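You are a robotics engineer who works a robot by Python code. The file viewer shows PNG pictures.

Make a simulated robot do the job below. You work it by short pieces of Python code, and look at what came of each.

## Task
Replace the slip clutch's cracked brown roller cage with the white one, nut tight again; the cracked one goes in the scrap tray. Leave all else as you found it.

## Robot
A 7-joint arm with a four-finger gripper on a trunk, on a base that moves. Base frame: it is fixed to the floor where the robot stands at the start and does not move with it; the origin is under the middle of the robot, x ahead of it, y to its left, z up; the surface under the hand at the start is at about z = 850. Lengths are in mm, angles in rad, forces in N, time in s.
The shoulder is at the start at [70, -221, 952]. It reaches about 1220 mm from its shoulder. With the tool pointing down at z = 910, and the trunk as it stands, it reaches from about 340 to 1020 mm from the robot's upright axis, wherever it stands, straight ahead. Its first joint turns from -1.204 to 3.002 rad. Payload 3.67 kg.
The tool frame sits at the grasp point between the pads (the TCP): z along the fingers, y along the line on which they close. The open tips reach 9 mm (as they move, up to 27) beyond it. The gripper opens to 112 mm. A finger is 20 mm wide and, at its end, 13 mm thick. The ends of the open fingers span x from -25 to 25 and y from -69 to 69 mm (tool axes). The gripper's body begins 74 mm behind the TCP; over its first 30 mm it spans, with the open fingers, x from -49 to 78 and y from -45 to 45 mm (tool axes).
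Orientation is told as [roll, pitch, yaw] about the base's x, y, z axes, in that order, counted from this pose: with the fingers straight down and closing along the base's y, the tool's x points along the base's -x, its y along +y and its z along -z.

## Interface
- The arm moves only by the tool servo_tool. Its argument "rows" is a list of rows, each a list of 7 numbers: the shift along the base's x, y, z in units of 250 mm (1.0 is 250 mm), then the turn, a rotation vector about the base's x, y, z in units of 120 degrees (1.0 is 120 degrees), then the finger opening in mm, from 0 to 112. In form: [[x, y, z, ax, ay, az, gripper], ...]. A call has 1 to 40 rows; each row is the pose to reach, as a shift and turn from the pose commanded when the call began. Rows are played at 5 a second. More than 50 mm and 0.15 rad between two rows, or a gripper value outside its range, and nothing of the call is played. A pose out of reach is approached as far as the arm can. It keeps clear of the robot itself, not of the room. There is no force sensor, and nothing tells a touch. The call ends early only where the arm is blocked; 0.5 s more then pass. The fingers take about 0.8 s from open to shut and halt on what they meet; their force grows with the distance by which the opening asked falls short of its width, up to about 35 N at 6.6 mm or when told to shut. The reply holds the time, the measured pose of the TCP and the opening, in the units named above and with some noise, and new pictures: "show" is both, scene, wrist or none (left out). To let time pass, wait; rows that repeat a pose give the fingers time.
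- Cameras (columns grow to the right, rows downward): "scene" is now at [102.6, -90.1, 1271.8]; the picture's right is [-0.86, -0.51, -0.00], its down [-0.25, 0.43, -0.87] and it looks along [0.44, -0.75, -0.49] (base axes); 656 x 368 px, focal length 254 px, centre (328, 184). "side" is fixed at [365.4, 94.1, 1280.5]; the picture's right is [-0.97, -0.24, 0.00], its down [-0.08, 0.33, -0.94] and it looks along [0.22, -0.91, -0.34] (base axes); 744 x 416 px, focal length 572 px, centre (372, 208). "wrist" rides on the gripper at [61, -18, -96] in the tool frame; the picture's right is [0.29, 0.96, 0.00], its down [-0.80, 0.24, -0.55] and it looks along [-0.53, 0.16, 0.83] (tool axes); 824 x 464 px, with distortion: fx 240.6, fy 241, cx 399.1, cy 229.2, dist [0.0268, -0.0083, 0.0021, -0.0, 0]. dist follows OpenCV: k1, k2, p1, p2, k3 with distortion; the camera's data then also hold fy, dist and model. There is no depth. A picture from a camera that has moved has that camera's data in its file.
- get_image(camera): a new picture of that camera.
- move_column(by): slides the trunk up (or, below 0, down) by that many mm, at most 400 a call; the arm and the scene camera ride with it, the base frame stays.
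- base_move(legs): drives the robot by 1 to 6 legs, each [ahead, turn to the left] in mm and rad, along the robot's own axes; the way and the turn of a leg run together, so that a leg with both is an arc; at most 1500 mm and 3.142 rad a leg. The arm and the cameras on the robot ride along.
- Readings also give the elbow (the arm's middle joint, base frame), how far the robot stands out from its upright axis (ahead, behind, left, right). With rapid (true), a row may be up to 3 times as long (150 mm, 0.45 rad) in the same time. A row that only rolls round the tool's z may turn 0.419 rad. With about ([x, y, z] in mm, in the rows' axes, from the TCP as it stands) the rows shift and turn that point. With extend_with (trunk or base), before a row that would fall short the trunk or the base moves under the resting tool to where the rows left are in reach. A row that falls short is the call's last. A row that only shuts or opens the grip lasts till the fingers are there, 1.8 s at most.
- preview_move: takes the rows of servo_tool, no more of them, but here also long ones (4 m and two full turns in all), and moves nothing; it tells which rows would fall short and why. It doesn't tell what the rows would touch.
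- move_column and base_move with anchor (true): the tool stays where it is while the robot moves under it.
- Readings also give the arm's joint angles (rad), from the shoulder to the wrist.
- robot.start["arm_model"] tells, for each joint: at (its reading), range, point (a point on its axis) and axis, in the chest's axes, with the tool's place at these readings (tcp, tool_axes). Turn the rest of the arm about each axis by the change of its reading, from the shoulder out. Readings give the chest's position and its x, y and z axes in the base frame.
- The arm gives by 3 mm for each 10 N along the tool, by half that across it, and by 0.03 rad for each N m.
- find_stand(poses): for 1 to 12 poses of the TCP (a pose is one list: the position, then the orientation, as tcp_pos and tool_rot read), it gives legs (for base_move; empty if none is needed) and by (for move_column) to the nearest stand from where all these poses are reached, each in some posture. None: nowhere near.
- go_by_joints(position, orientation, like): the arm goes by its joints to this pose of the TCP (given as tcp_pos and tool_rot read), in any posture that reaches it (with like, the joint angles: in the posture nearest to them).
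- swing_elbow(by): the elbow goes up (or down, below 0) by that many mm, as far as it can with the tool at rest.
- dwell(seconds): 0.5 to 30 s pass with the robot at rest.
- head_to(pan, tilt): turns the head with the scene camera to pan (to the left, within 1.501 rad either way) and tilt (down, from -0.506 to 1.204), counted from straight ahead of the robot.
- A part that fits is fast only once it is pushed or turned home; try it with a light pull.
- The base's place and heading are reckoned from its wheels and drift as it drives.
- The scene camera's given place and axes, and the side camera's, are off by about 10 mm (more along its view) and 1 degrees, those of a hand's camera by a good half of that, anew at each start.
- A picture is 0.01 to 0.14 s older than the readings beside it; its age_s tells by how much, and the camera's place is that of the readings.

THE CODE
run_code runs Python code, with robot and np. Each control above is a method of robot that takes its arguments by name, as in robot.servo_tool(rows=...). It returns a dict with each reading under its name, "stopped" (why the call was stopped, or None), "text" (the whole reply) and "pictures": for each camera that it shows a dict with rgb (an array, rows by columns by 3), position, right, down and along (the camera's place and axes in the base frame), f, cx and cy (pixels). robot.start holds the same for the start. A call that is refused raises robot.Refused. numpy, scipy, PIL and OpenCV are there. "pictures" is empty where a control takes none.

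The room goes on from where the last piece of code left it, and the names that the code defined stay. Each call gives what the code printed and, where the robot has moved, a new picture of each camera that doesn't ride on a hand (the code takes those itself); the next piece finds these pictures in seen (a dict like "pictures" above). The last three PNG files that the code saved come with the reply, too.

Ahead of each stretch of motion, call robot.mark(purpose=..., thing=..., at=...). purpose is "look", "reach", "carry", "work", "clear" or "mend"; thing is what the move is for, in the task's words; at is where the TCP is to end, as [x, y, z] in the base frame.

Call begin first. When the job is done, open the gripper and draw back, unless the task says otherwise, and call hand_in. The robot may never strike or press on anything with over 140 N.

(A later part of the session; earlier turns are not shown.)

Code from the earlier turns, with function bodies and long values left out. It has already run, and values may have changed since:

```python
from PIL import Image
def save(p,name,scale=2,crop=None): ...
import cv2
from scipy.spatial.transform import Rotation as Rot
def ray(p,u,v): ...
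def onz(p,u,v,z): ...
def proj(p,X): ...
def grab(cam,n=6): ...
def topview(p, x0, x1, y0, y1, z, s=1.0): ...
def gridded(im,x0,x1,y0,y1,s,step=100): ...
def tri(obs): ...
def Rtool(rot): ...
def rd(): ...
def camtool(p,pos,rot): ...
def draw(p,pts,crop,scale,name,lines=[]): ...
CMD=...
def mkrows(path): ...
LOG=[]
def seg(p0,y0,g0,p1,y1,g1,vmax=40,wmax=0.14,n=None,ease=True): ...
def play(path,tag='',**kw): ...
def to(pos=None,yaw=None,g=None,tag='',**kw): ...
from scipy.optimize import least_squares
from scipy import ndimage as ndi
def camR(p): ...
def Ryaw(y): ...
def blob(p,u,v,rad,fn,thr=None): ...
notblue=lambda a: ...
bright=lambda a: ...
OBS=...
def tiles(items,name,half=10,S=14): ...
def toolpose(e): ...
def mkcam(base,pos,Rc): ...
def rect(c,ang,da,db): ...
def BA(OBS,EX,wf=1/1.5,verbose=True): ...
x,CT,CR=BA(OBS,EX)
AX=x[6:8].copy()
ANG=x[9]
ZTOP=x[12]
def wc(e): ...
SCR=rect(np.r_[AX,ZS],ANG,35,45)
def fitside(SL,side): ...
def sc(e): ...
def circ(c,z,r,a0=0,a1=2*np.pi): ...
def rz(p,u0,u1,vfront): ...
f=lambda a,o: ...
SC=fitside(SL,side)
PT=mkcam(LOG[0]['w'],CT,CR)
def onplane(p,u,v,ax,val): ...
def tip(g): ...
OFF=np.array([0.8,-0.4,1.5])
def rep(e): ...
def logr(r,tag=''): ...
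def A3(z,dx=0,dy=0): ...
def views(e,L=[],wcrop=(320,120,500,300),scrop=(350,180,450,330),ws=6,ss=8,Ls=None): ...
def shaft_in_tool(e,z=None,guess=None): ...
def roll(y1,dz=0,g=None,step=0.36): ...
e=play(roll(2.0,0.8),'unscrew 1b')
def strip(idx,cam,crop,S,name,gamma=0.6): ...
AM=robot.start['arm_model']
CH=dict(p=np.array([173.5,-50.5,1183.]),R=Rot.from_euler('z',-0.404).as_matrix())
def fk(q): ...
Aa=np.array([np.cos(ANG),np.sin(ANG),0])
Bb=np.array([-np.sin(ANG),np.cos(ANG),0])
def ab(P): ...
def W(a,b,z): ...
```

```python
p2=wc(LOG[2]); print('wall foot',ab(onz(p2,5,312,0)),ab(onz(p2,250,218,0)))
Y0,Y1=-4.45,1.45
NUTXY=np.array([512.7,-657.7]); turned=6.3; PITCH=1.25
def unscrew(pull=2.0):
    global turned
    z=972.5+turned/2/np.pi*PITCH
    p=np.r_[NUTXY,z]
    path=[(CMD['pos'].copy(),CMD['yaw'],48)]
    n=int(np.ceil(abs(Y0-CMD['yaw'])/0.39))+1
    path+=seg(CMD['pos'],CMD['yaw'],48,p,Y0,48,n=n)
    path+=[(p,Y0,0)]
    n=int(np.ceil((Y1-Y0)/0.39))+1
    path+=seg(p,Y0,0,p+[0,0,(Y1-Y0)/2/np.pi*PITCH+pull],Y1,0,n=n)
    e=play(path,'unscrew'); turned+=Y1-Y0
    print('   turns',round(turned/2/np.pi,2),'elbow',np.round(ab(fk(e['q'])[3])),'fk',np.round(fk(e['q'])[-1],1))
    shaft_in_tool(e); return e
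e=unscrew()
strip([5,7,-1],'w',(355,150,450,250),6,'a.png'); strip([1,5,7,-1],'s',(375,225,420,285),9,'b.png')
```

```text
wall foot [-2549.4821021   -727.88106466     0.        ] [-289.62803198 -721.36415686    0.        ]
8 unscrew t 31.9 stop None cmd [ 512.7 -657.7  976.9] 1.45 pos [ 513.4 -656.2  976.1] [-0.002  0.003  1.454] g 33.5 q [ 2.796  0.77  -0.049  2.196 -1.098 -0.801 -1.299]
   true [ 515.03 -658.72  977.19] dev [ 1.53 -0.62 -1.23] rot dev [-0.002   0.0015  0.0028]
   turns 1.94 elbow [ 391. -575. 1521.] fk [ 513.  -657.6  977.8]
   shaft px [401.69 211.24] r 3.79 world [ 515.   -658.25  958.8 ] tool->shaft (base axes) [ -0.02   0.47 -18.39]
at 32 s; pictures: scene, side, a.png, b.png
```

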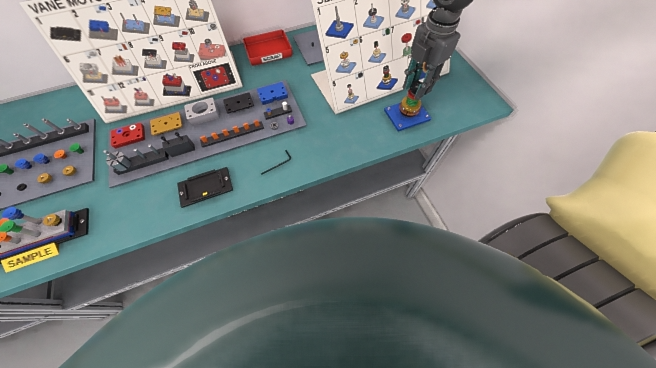

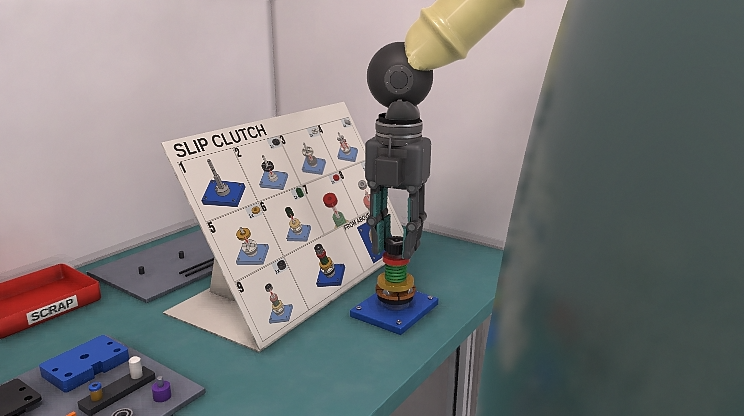

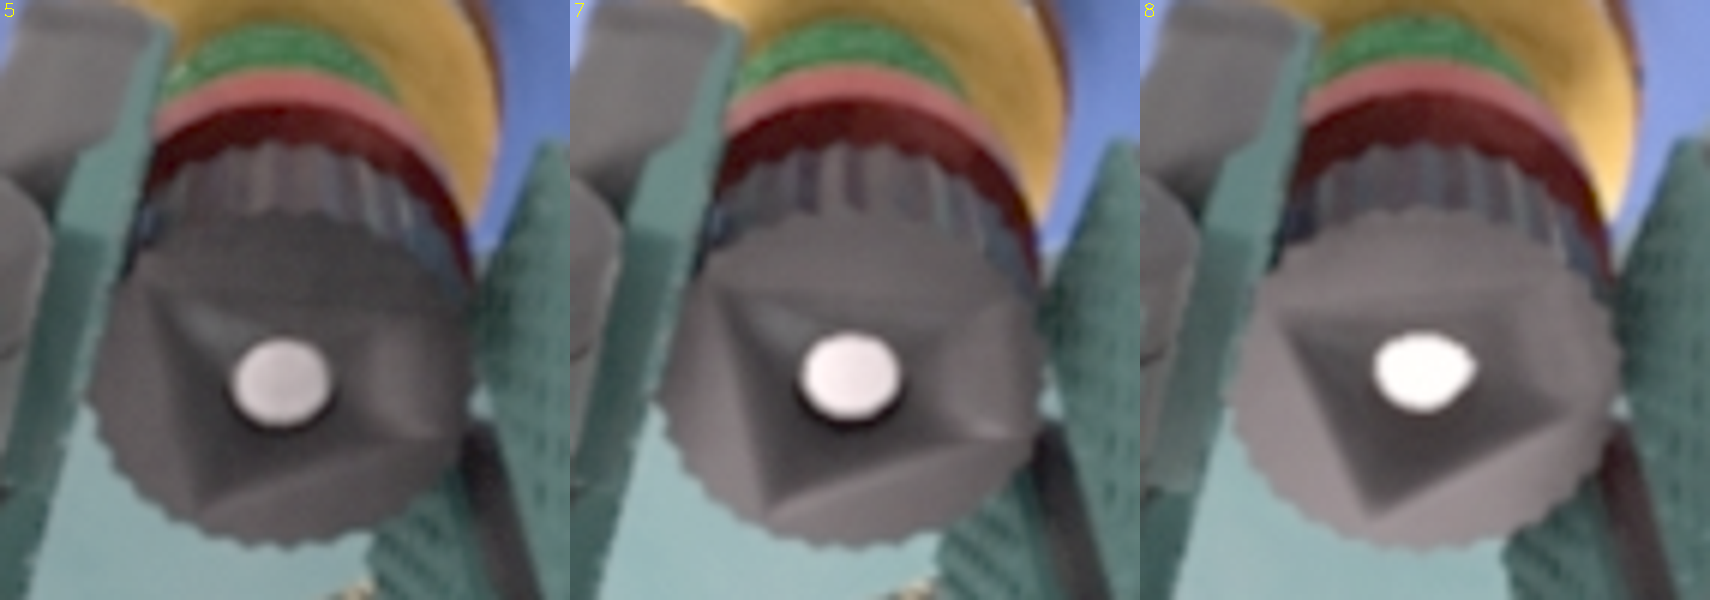

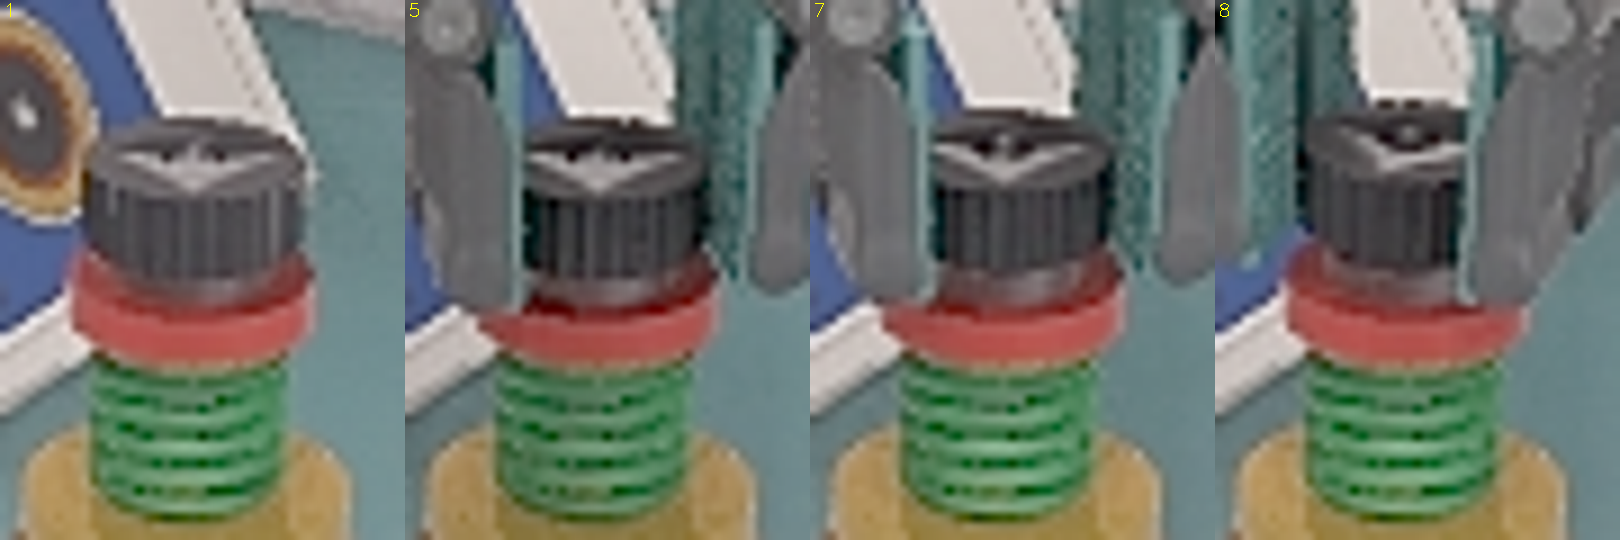

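```python
_logr2=logr
def logr(r,tag=''):
    e=_logr2(r,tag); e['so']=r['stands out']; e['elbow']=np.array(r['elbow']); print('   elbow ab',np.round(ab(e['elbow'])),'stands out',e['so']); return e
Y1=1.35
e=unscrew()
strip([5,-2,-1],'w',(355,150,450,250),6,'a.png'); strip([1,7,-2,-1],'s',(375,225,420,285),9,'b.png')
```

```text
9 unscrew t 40.1 stop None cmd [ 512.7 -657.7  978.1] 1.35 pos [ 513.4 -656.3  976.4] [-0.002  0.006  1.353] g 33.5 q [ 2.794  0.77  -0.047  2.196 -1.1   -0.803 -1.197]
   true [ 514.5 -657.6  977.4] dev [ 1.    0.5  -2.18] rot dev [-0.0033  0.0021  0.002 ]
   elbow ab [ 392. -575. 1519.] stands out [621.0, 280.0, 300.0, 682.0]
   turns 2.86 elbow [ 392. -575. 1521.] fk [ 513.1 -657.3  977.4]
   shaft px [401.58 211.81] r 3.47 world [ 514.54 -656.68  958.8 ] tool->shaft (base axes) [  0.04   0.92 -18.6 ]
at 40 s; pictures: scene, side, a.png, b.png
```

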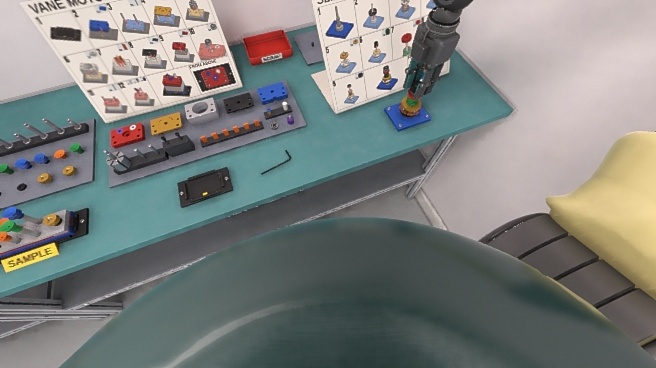

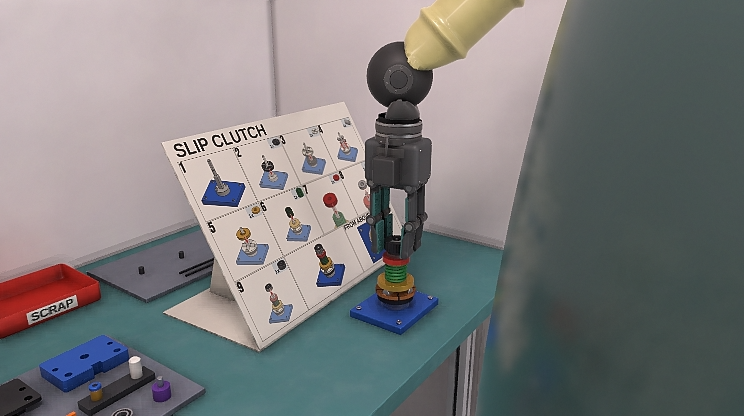

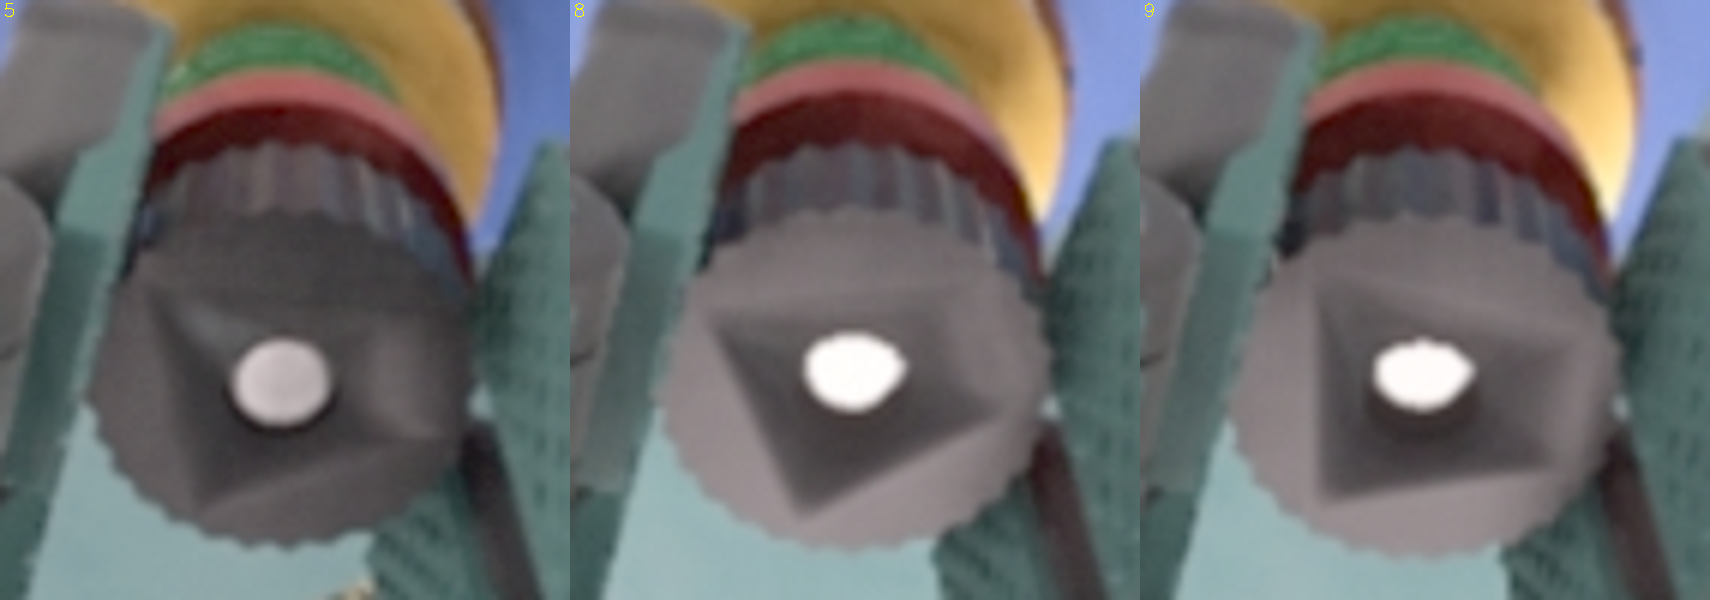

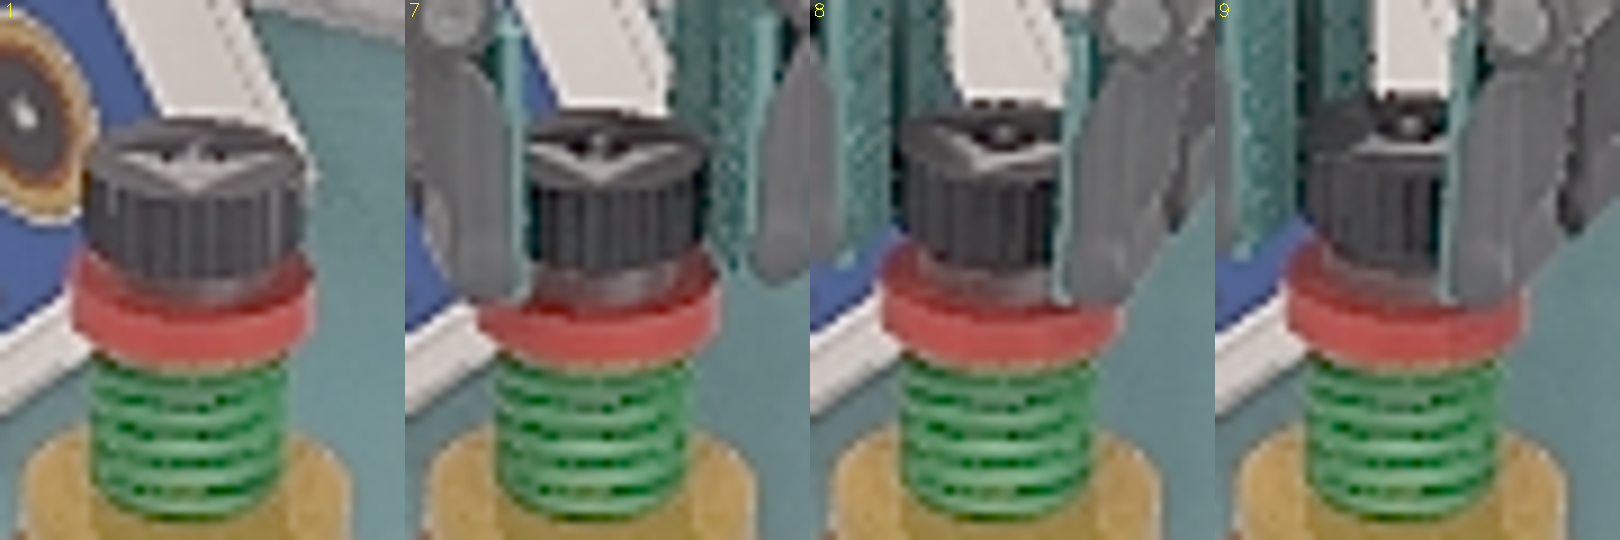

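```python
e=unscrew(2.5)
strip([5,-2,-1],'w',(355,150,450,250),6,'a.png'); strip([1,-3,-2,-1],'s',(375,220,420,285),9,'b.png')
```

```text
10 unscrew t 48.7 stop None cmd [ 512.7 -657.7  979.7] 1.35 pos [ 512.3 -656.9  980.7] [ 0.    -0.001  1.348] g 33.6 q [ 2.805  0.777 -0.045  2.194 -1.094 -0.815 -1.197]
   true [ 514.59 -658.23  981.93] dev [ 1.09 -0.13  0.69] rot dev [ 0.0003  0.002  -0.0025]
   elbow ab [ 386. -576. 1521.] stands out [621.0, 280.0, 300.0, 684.0]
   turns 3.79 elbow [ 387. -578. 1520.] fk [ 513.4 -657.9  982.3]
   shaft px [400.9  209.12] r 2.28 world [ 514.94 -656.41  958.8 ] tool->shaft (base axes) [  0.34   1.83 -23.13]
at 49 s; pictures: scene, side, a.png, b.png
```

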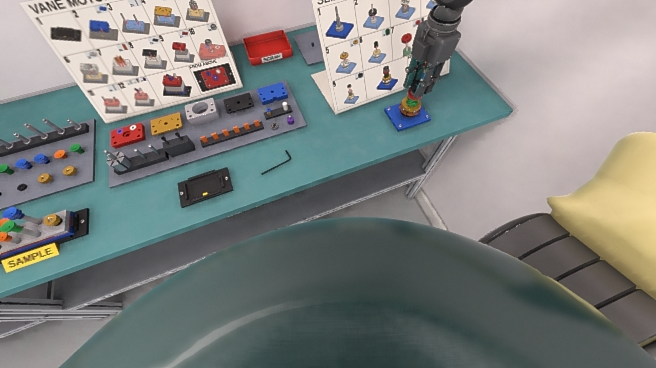

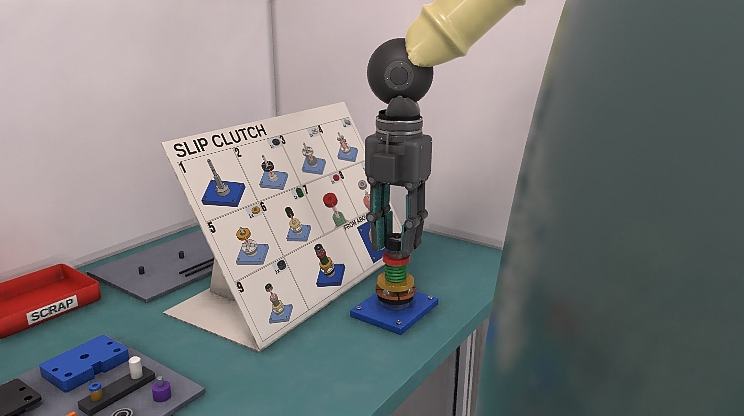

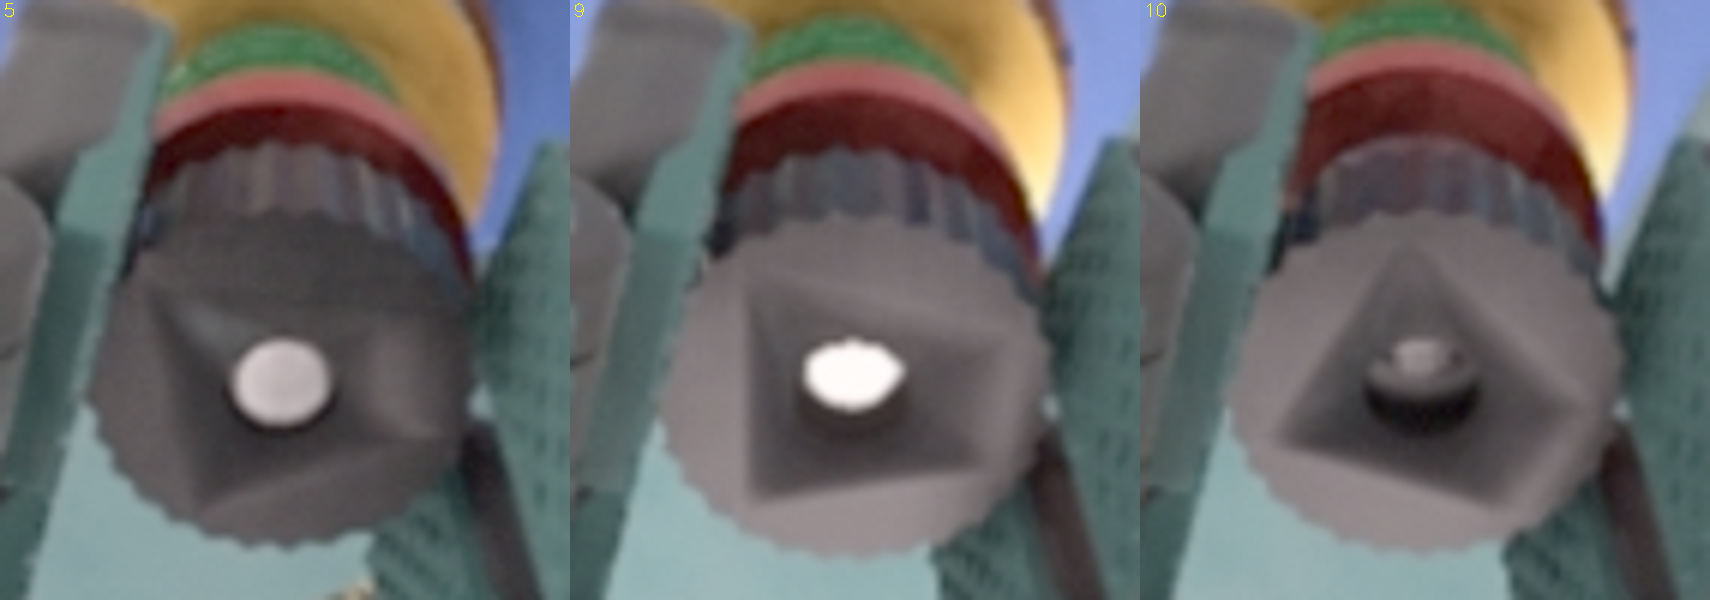

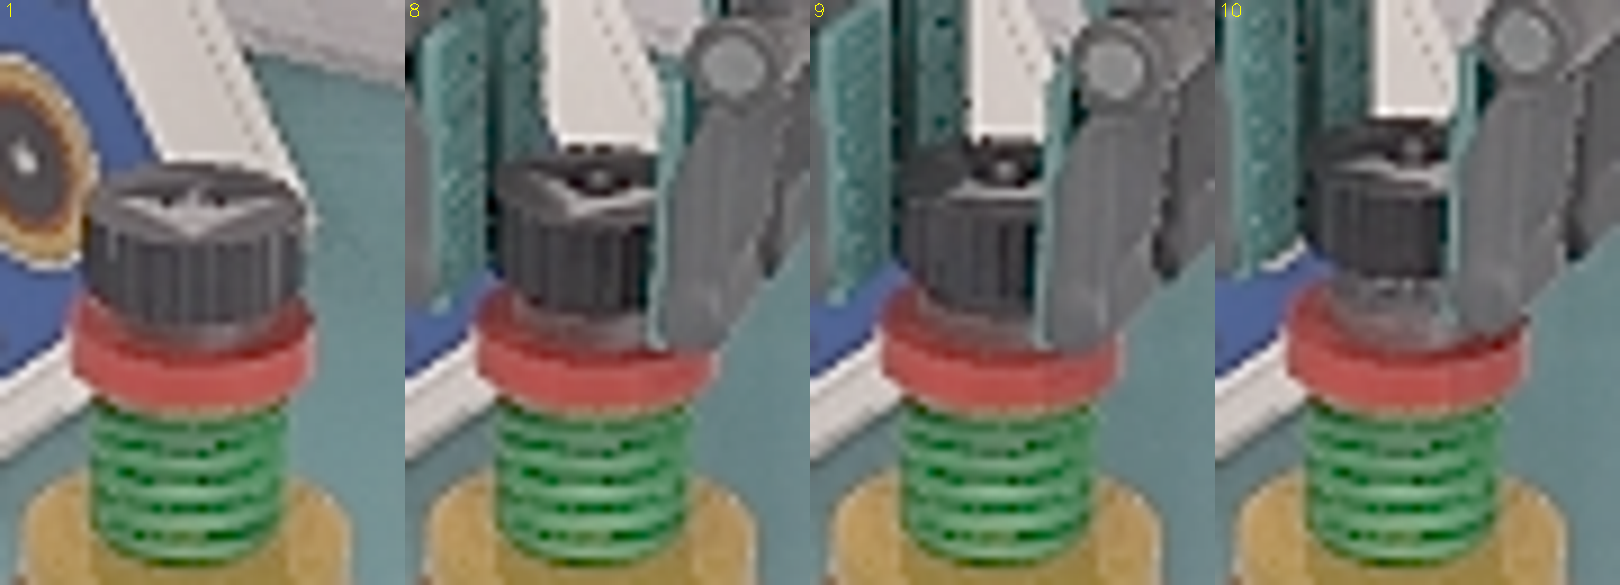

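```python
print('shaft in tool',[np.round(onplane(PT,401.29,213.01,2,zz),2) for zz in (15,15.7,16.5)])
def screws(e,p=None,SCRW=None,show=False):
    p=wc(e) if p is None else p; out={}
    for k,X in enumerate(SCR if SCRW is None else SCRW):
        uv=proj(p,X); d=np.linalg.norm(X-p['position'])
        if not(12<uv[0]<812 and 12<uv[1]<452): continue
        try: c,r_=blob(e['w'],uv[0],uv[1],6.0*240/d+0.5,notblue)
        except Exception as ex: continue
        rr=r_*d/240
        # ring must be blue all round
        t=np.linspace(0,2*np.pi,16,endpoint=False); q=c+np.stack([np.cos(t),np.sin(t)],1)*r_*1.65
        col=e['w']['rgb'][np.round(q[:,1]).astype(int),np.round(q[:,0]).astype(int)].astype(float)
        ok=np.mean(col[:,2]>col[:,1]*1.3)>0.85 and 3.0<rr<5.0 and np.linalg.norm(c-uv)<8
        if show: print('   screw',k,np.round(c-uv,2),round(rr,2),ok)
        if ok: out[k]=tuple(c)
    return out
for i in range(4,11):
    print(i); OBS[i]=screws(LOG[i],show=True)
OBS[4][4]=(399.06,214.17); OBS[5][4]=(401.29,213.01); OBS[6][4]=(401.2,212.49); OBS[7][4]=(401.2,211.92)
```

```text
shaft in tool [array([ 0.22, -0.41, 15.  ]), array([-0.17, -0.29, 15.7 ]), array([-0.6 , -0.16, 16.5 ])]
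4
   screw 0 [-0.11  4.58] 3.21 False
   screw 1 [-0.97 -0.19] 4.27 True
   screw 2 [-0.61 -0.5 ] 5.08 False
   screw 3 [-0.58 -0.45] 4.22 True
5
   screw 0 [-0.64  3.86] 4.85 False
   screw 1 [-0.95 -1.09] 4.5 True
   screw 2 [-0.02 -2.12] 5.19 False
   screw 3 [ 0.11 -0.98] 4.22 True
6
   screw 0 [-0.28  0.14] 4.89 True
   screw 1 [-0.    0.07] 4.5 True
   screw 2 [ 3.13 -1.04] 5.88 False
   screw 3 [0.04 2.48] 5.22 False
7
   screw 0 [2.23 2.74] 4.98 False
   screw 1 [-0.05 -1.26] 4.4 True
   screw 2 [-1.09 -1.53] 5.02 False
   screw 3 [-0.7 -2. ] 3.99 True
8
   screw 0 [-3.29 -1.37] 3.76 False
   screw 1 [ 0.75 -1.38] 0.09 False
   screw 2 [-2.85 -0.68] 5.2 False
   screw 3 [-2.26 -0.46] 4.48 True
9
   screw 0 [-1.41 -2.44] 0.25 False
   screw 1 [0.02 5.66] 3.87 False
   screw 2 [-2.46  1.71] 4.98 True
   screw 3 [-2.27  1.31] 4.64 True
10
   screw 0 [ 3.59 -3.68] 4.61 False
   screw 1 [2.12 0.33] 5.53 False
   screw 2 [-2.62 -0.52] 5.03 False
   screw 3 [-2.19 -0.44] 4.65 True
at 49 s; pictures: none, as the robot has not moved
```

```python
def planeview(p,a0,a1,b0,b1,z,s=2,ang=None):
    ang=ANG if ang is None else ang
    A_=np.array([np.cos(ang),np.sin(ang),0]); B_=np.array([-np.sin(ang),np.cos(ang),0])
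    As=np.arange(a1,a0,-1/s); Bs=np.arange(b1,b0,-1/s); X,Y=np.meshgrid(As,Bs,indexing='ij')
    P=X[...,None]*A_+Y[...,None]*B_+np.array([0,0,z]); uv=proj(p,P).astype(np.float32)
    return cv2.remap(p['rgb'],uv[...,0],uv[...,1],cv2.INTER_CUBIC)
def vispose(e,obs=None,L=None,sp=0.8,sr=0.002,verbose=True):
    T0,R_=toolpose(e); T0=(T0+e['pos'])/2
    Rm=Rot.from_matrix([R_,Rtool(e['rot']),Ryaw(e['yaw'])]).mean().as_matrix()
    obs=screws(e) if obs is None else obs
    L=SCR+[np.r_[AX,ZTOP]] if L is None else L
    def cam(x):
        R=Rot.from_rotvec(x[3:]).as_matrix()@Rm; return mkcam(e['w'],T0+x[:3]+R@CT,R@CR),R
    def res(x):
        p,_=cam(x); return np.concatenate([x[:3]/sp,x[3:]/sr]+[(proj(p,L[k])-uv)/0.25 for k,uv in obs.items()])
    s=least_squares(res,np.zeros(6),x_scale=[1,1,1,.002,.002,.002]); p,R=cam(s.x)
    if verbose: print('   vis',list(obs),np.round(T0+s.x[:3],2),'dev',np.round(T0+s.x[:3]-e['cmd']-OFF,2),'rot',np.round(Rot.from_matrix(R@Ryaw(e['yaw']).T).as_rotvec(),4),'cost',round(s.cost,1))
    e['vp']=p; e['vT']=T0+s.x[:3]; e['vR']=R
    return p
for i in range(1,8): vispose(LOG[i],OBS[i])
def bp(im):
    g=im.astype(np.float32).sum(-1); return ndi.gaussian_filter(g,2)-ndi.gaussian_filter(g,10)
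for (i,j,box) in [(1,3,(690,780,-340,-260)),(2,3,(660,780,-360,-290)),(3,4,(680,780,-350,-270)),(2,3,(680,790,-580,-510))]:
    sc_=[]
    zs=np.arange(840,860,1.)
    for z in zs:
        a=bp(planeview(LOG[i]['vp'],*box,z))[20:-20,20:-20]; b=bp(planeview(LOG[j]['vp'],*box,z))[20:-20,20:-20]
        sc_.append(np.corrcoef(a.ravel(),b.ravel())[0,1])
    print(i,j,zs[np.argmax(sc_)],np.round(sc_,2))
im=planeview(LOG[3]['vp'],590,860,-760,-60,850,2)
for b_ in range(-750,-60,50): cv2.putText(im,str(b_),(int((-60-b_)*2),530),0,.4,(255,0,0),1); cv2.line(im,(int((-60-b_)*2),0),(int((-60-b_)*2),540),(255,255,0),1)
for a_ in range(600,860,50): cv2.putText(im,str(a_),(0,int((860-a_)*2)),0,.4,(255,0,0),1); cv2.line(im,(0,int((860-a_)*2)),(1400,int((860-a_)*2)),(255,255,0),1)
Image.fromarray(im).save('a.png')
```

```text
vis [0, 1, 2, 3, 4] [ 530.12 -666.08 1131.15] dev [-0.68 -0.68 -0.35] rot [ 0.0019 -0.0022 -0.0003] cost 1.7
   vis [0, 1, 2, 4] [ 517.8  -661.6  1062.12] dev [-0.   -0.2   0.62] rot [0.0012 0.0016 0.0012] cost 0.8
   vis [0, 1, 2, 3, 4] [ 516.06 -660.01 1013.32] dev [ 0.26  0.39 -0.18] rot [ 0.0003  0.0005 -0.0016] cost 0.8
   vis [1, 3, 4] [ 512.35 -660.08  974.07] dev [-0.8  -1.41  0.07] rot [-0.0014  0.0016  0.0005] cost 0.6
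   vis [1, 3, 4] [ 513.14 -659.14  975.1 ] dev [-0.5  -1.51  1.1 ] rot [-0.0028  0.0012  0.0009] cost 0.4
   vis [0, 1, 4] [ 513.43 -658.31  975.33] dev [-0.22 -0.68  0.33] rot [-0.0023 -0.003   0.0011] cost 0.5
   vis [1, 3, 4] [ 513.03 -659.02  975.96] dev [-0.61 -1.39  0.16] rot [-0.0039  0.0005  0.0019] cost 2.3
1 3 840.0 [0.16 0.15 0.14 0.12 0.12 0.11 0.11 0.11 0.11 0.11 0.11 0.11 0.11 0.11 0.11 0.11 0.11 0.11 0.12 0.12]
2 3 859.0 [-0.01 -0.01 -0.01 -0.01 -0.01 -0.01 -0.01 -0.01 -0.01 -0.01 -0.01 -0.01 -0.01 -0.01 -0.01 -0.01 -0.01 -0.   -0.   -0.  ]
3 4 859.0 [0.1  0.1  0.1  0.1  0.1  0.1  0.1  0.1  0.1  0.11 0.11 0.11 0.11 0.12 0.12 0.12 0.12 0.12 0.13 0.13]
2 3 842.0 [0.14 0.15 0.15 0.15 0.15 0.14 0.13 0.13 0.12 0.11 0.11 0.1  0.09 0.09 0.08 0.08 0.08 0.08 0.07 0.07]
at 49 s; pictures: a.png
```

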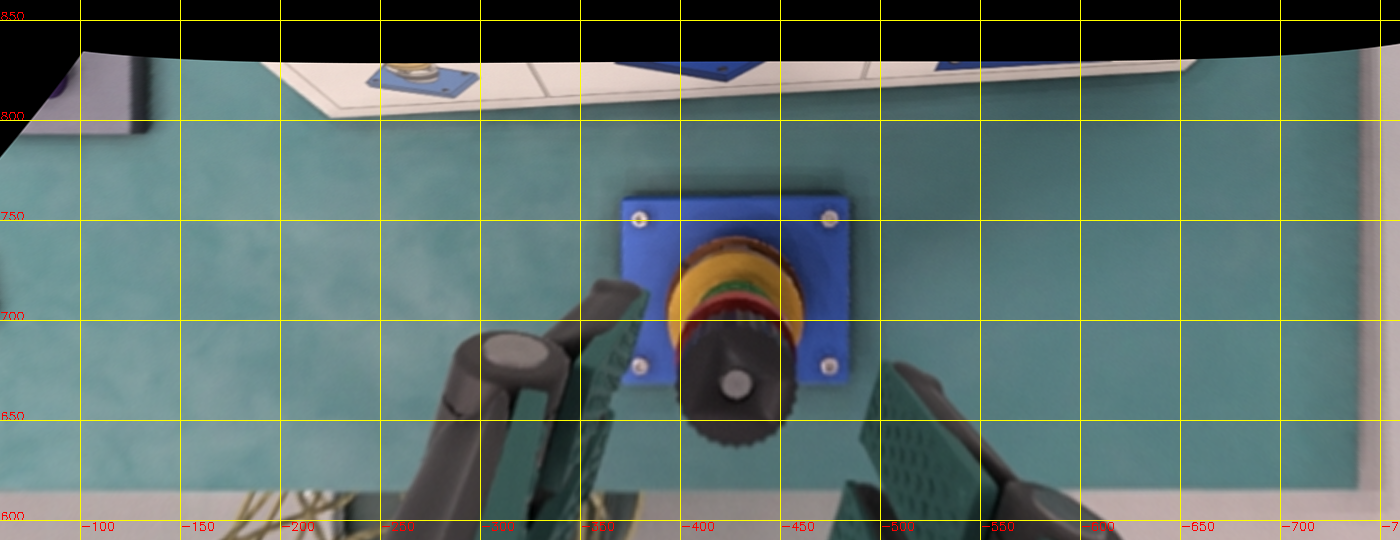

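```python
def fit_rz(p,pts,c=(0,0),r0=18,z0=14,r=None):
    def res(x):
        rr=x[0] if r is None else r
        return [np.linalg.norm(onplane(p,u,v,2,x[1])[:2]-c)-rr for u,v in pts]
    s=least_squares(res,[r0,z0]); return np.round(s.x,2),np.round(s.fun,2)
print('nut top',fit_rz(PT,[(401.3,242.0),(401.5,184.7),(434.5,211),(369,212)]))
print('nut bottom',fit_rz(PT,[(401.5,174.3)],r=17.7))
PARK=dict(nut=(745,-172),washer=(745,-243),cap=(745,-314),spring=(668,-215),gold=(668,-303))
def smooth(wps,vmax=38,wmax=0.135,r=12):
    # wps: list of (pos,yaw,g) after CMD ; rounded polyline with eased speed
    P=[np.r_[CMD['pos'],CMD['yaw'],CMD['g']]]+[np.r_[w[0],w[1],w[2]] for w in wps]
    pts=[P[0]]; ts=[0]
    for a,b,w in zip(P[:-1],P[1:],wps):
        v=w[3] if len(w)>3 else vmax
        dt=max(np.linalg.norm(b[:3]-a[:3])/v,abs(b[3]-a[3])/wmax,0.3); ts.append(ts[-1]+dt); pts.append(b)
    pts=np.array(pts); ts=np.array(ts); n=int(np.ceil(ts[-1]))
    tt=np.linspace(0,ts[-1],n+1)[1:]
    Q=np.stack([np.interp(tt,ts,pts[:,k]) for k in range(5)],1)
    return [(q[:3],q[3],q[4]) for q in Q]
def PK(name,z): return W(*PARK[name],z)-OFF
YW=-0.372
robot.mark(purpose='carry',thing='nut to the bench',at=list(np.round(W(*PARK['nut'],880))))
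p0=CMD['pos'].copy()
e=play(smooth([(p0+[0,0,14],1.35,0,7),(p0+[0,0,32],1.3,0,18)]),'nut lifted')
views(e,[],wcrop=(320,100,500,300))
```

```text
nut top (array([17.5 , 12.88]), array([ 0.06,  0.08, -0.16,  0.03]))
nut bottom (array([18.  , 26.48]), array([-0.]))
11 nut lifted t 49.9 stop None cmd [ 512.7 -657.7 1011.7] 1.3 pos [ 512.2 -656.5 1013.4] [-0.001 -0.002  1.303] g 33.6 q [ 2.869  0.771 -0.047  2.192 -1.038 -0.869 -1.19 ]
   true [ 512.73 -658.18 1013.31] dev [-0.77 -0.08  0.08] rot dev [0.0018 0.0016 0.0032]
   elbow ab [ 364. -578. 1531.] stands out [619.0, 280.0, 300.0, 683.0]
at 50 s; pictures: scene, side, a.png, b.png
```

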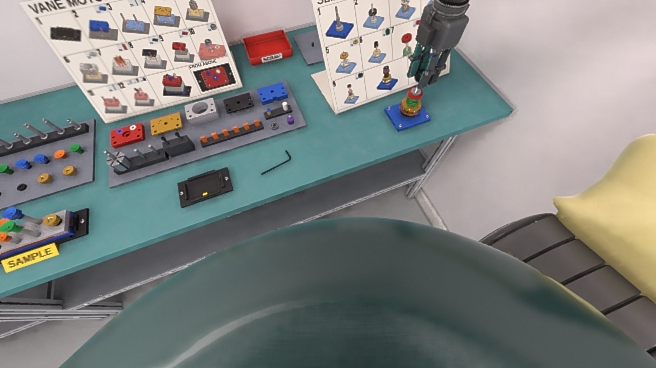

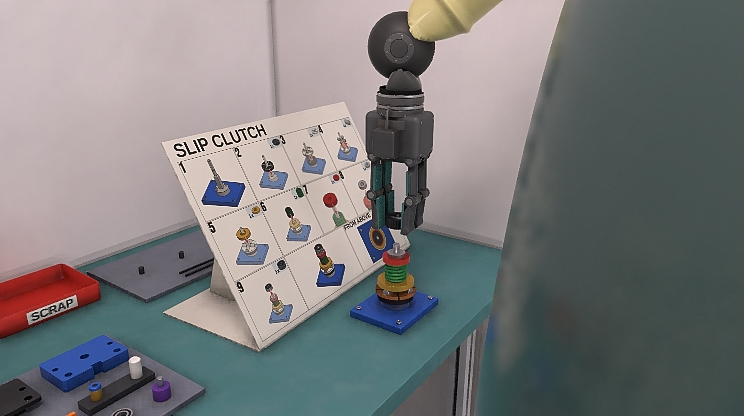

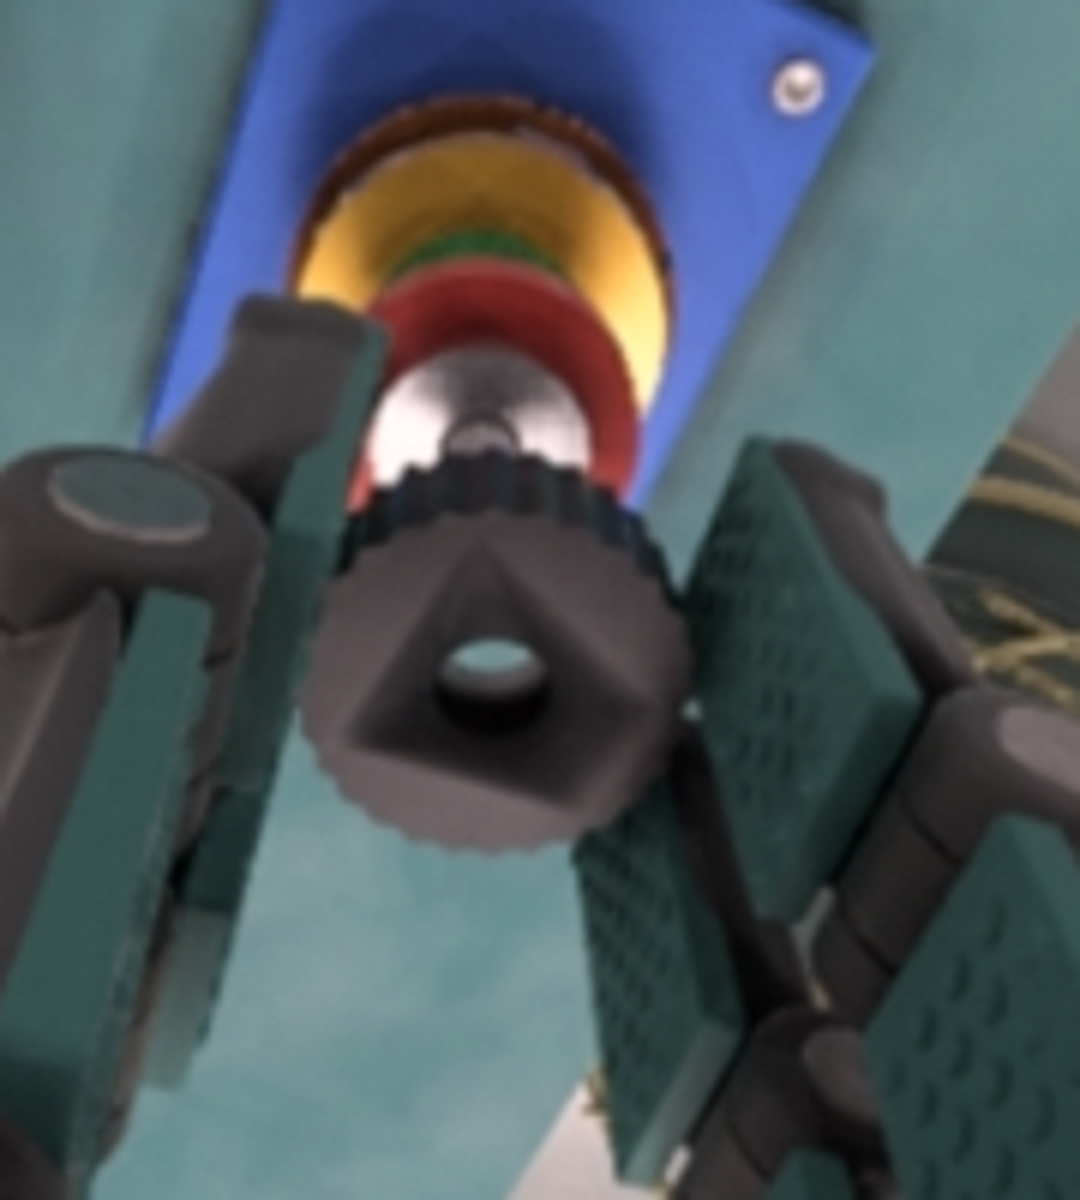

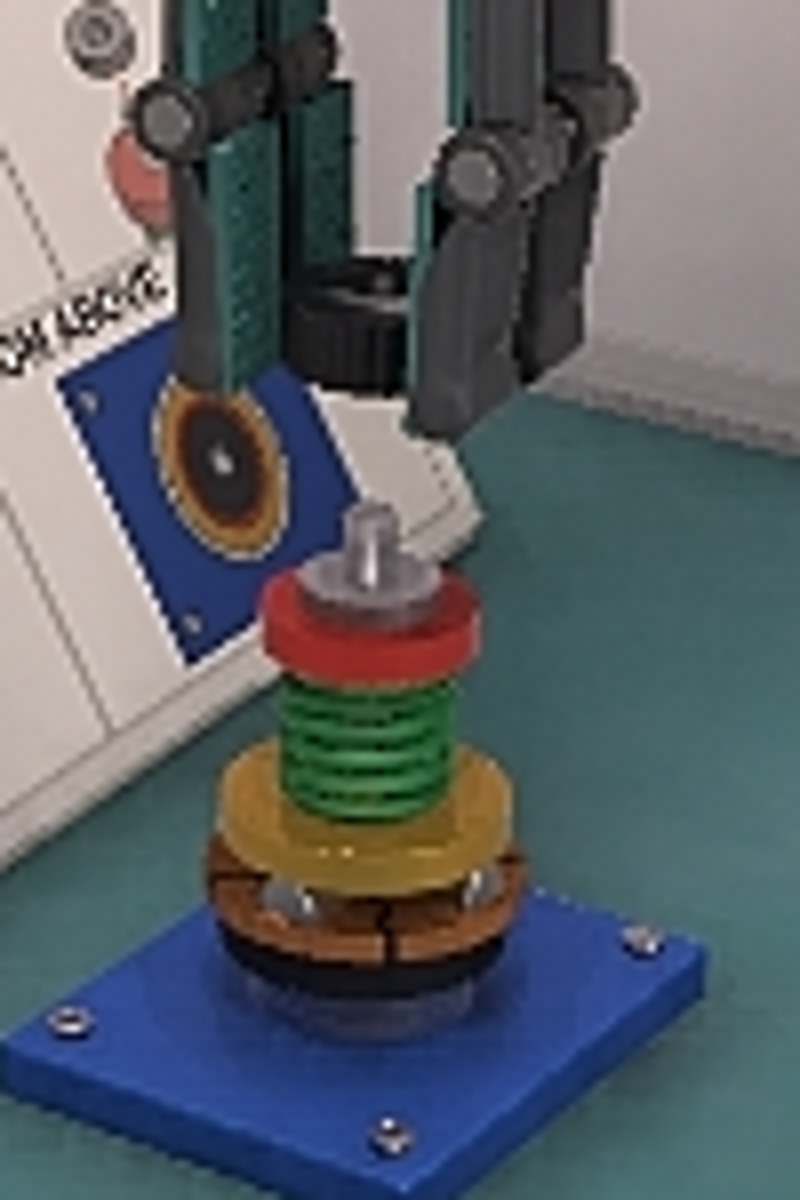

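```python
e=play(smooth([(W(730,-330,1005)-OFF,0.6,0),(PK('nut',905),YW,0),(PK('nut',884),YW,0,18),(PK('nut',876.5),YW,0,6)]),'nut down')
P=fk(e['q'])[-1]; print(P)
views(e,[circ(W(*PARK['nut'],0),850,17.5)],wcrop=(320,100,500,300),scrop=(170,270,330,416))
```

```text
12 nut down t 53.4 stop None cmd [ 630.8 -430.6  875. ] -0.372 pos [ 630.1 -430.1  877.9] [ 0.001 -0.001 -0.368] g 33.6 q [ 2.445  0.005  0.12   2.225 -0.347 -0.236  0.391]
   true [ 631.06 -431.37  877.57] dev [-0.52 -0.41  1.07] rot dev [ 0.0008 -0.0013  0.0037]
   elbow ab [ 604. -215. 1558.] stands out [634.0, 280.0, 300.0, 300.0]
[ 631.06946899 -430.41966664  878.98570316]
at 53 s; pictures: scene, side, a.png, b.png
```

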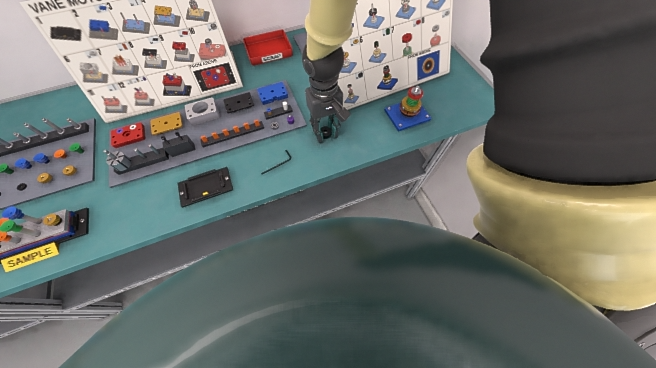

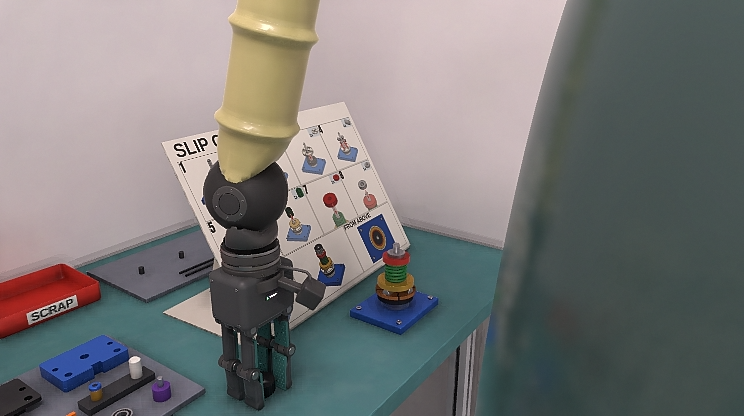

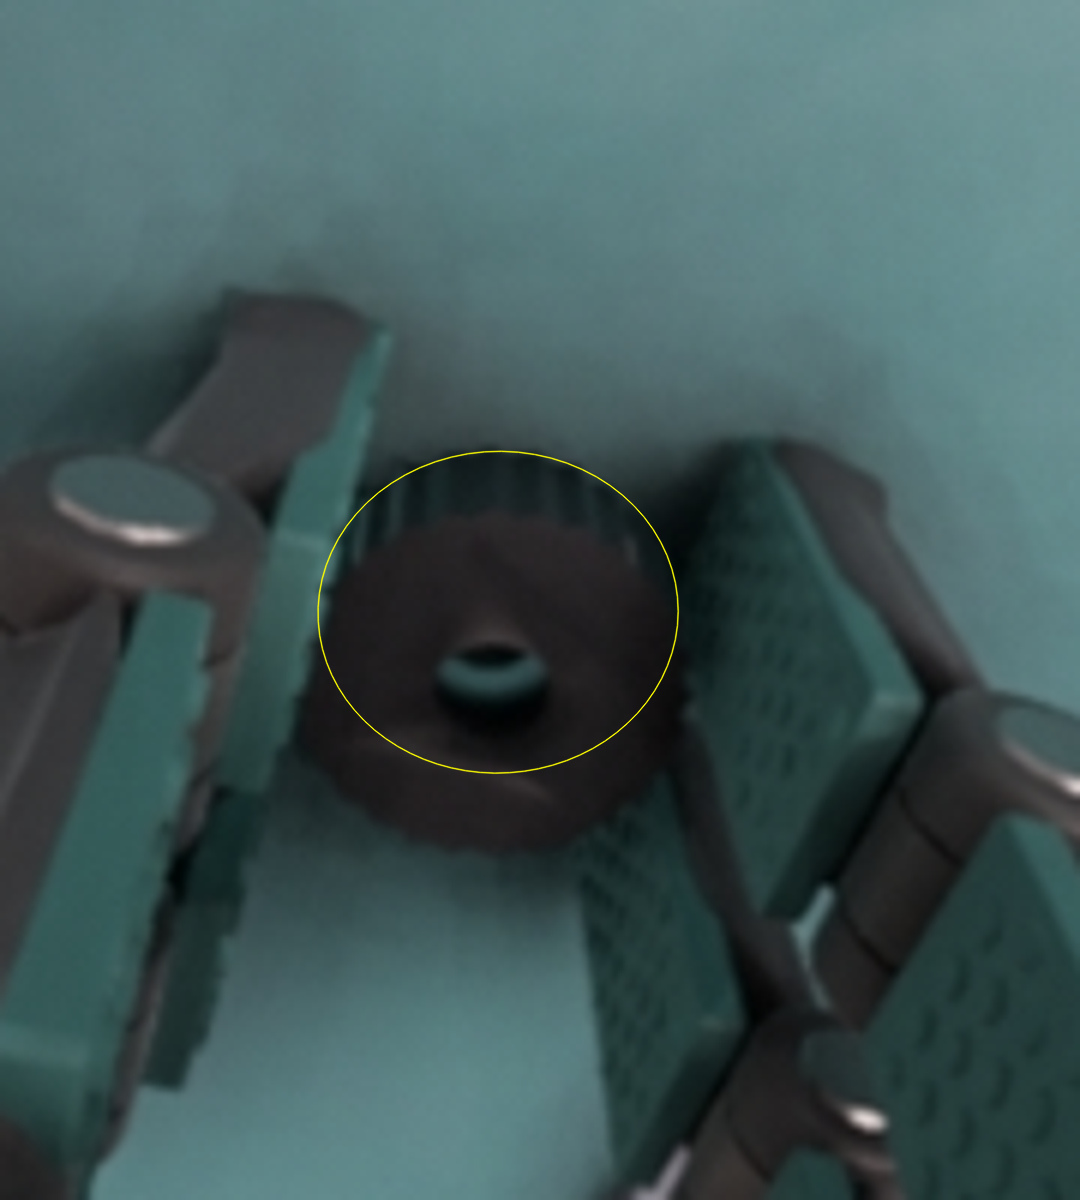

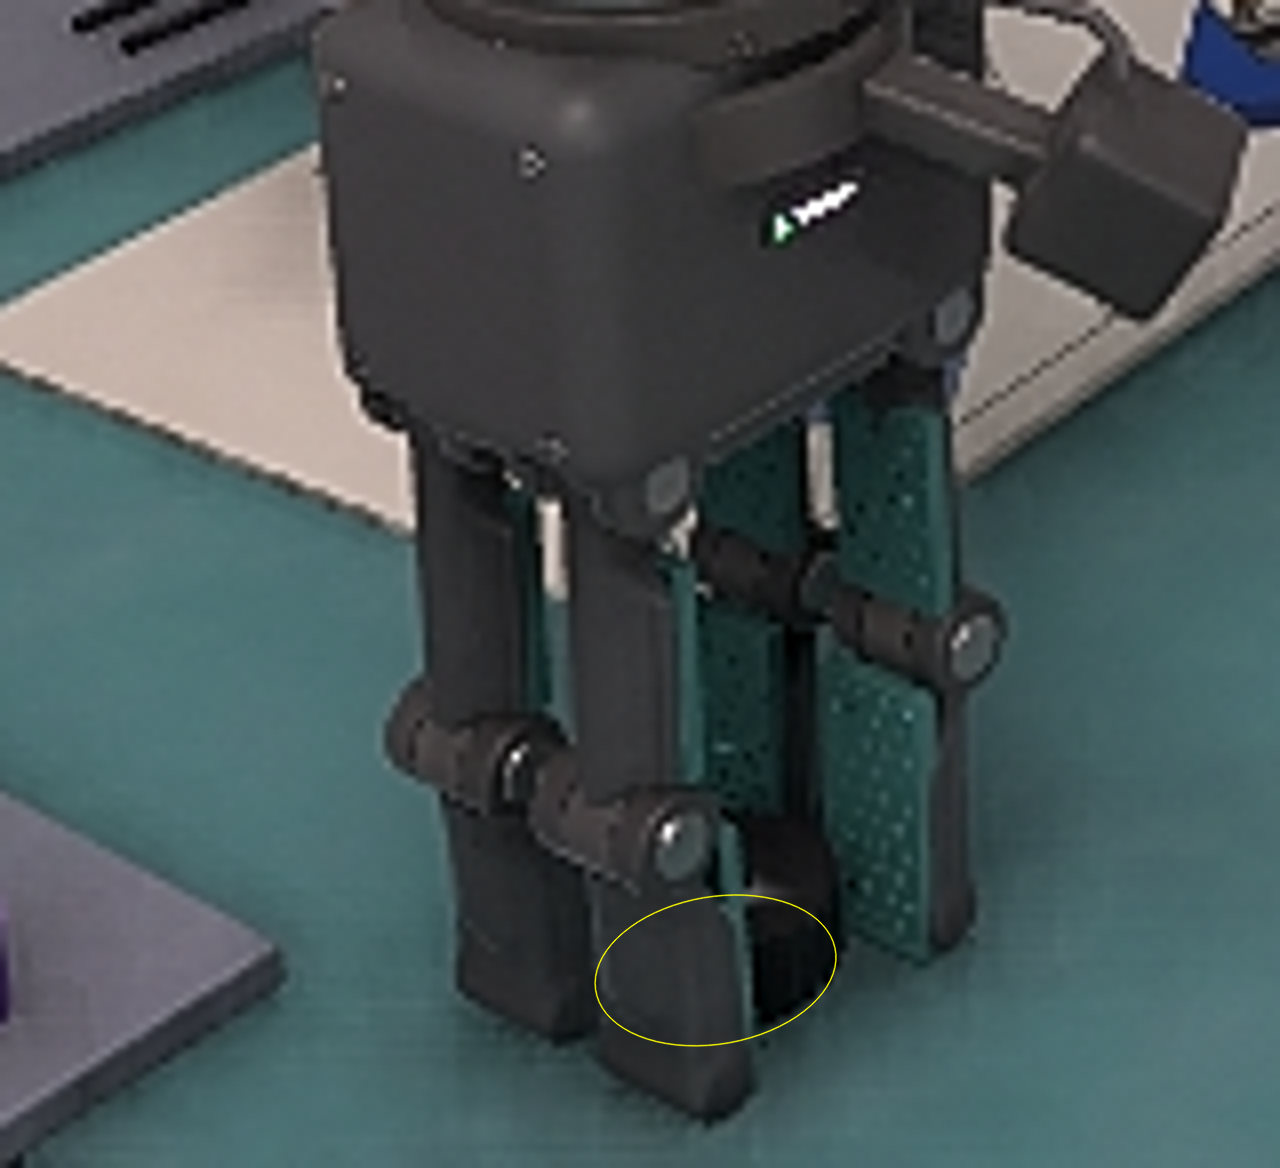

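```python
ZT=850.7
g_=lambda a,o,S:(a+.5)/S-.5+o
print('washer',rz(SC,g_(301,350,8),g_(441,350,8),g_(607,180,8)),rz(SC,g_(301,350,8),g_(441,350,8),g_(628,180,8)))
robot.mark(purpose='clear',thing='nut',at=list(np.round(W(*PARK['nut'],920))))
e=play([(CMD['pos']+[0,0,0.5],YW,44)],'release nut')
robot.mark(purpose='reach',thing='washer',at=[513,-659,968])
e=play(smooth([(PK('nut',905),YW,44,22),(W(738,-250,985)-OFF,YW,42),(W(722,-370,1005)-OFF,YW,40),(A3(998),YW,38)]),'over washer')
p=vispose(e)
views(e,[circ(AX,940,20),circ(AX,944.5,12.5),circ(AX,ZTOP,4)],wcrop=(345,120,465,250),ws=9,Ls=[],scrop=(200,200,450,416),ss=5)
```

```text
washer [ 12.7 944. ] [ 12.7 939.9]
13 release nut t 53.9 stop None cmd [ 630.8 -430.6  875.5] -0.372 pos [ 630.1 -430.5  877.5] [ 0.003 -0.001 -0.368] g 43.5 q [ 2.443  0.005  0.119  2.225 -0.347 -0.236  0.389]
   true [ 631.05 -431.7   877.26] dev [-0.53 -0.75  0.26] rot dev [ 0.0015 -0.0011  0.0036]
   elbow ab [ 606. -216. 1555.] stands out [634.0, 280.0, 300.0, 300.0]
14 over washer t 56.5 stop None cmd [ 512.3 -658.3  996.5] -0.372 pos [ 513.8 -658.1  996.9] [ 0.004  0.    -0.367] g 37.7 q [ 2.777  0.41  -0.236  2.189 -0.552 -0.552  0.065]
   true [ 513.02 -661.05  998.33] dev [-0.13 -2.37  0.33] rot dev [ 0.0041 -0.0039  0.0054]
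   elbow ab [ 438. -428. 1610.] stands out [611.0, 280.0, 300.0, 519.0]
   vis [0, 3] [ 513.62 -658.13  998.15] dev [0.47 0.55 0.15] rot [ 0.004  -0.0019  0.003 ] cost 2.4
at 56 s; pictures: scene, side, a.png, b.png
```

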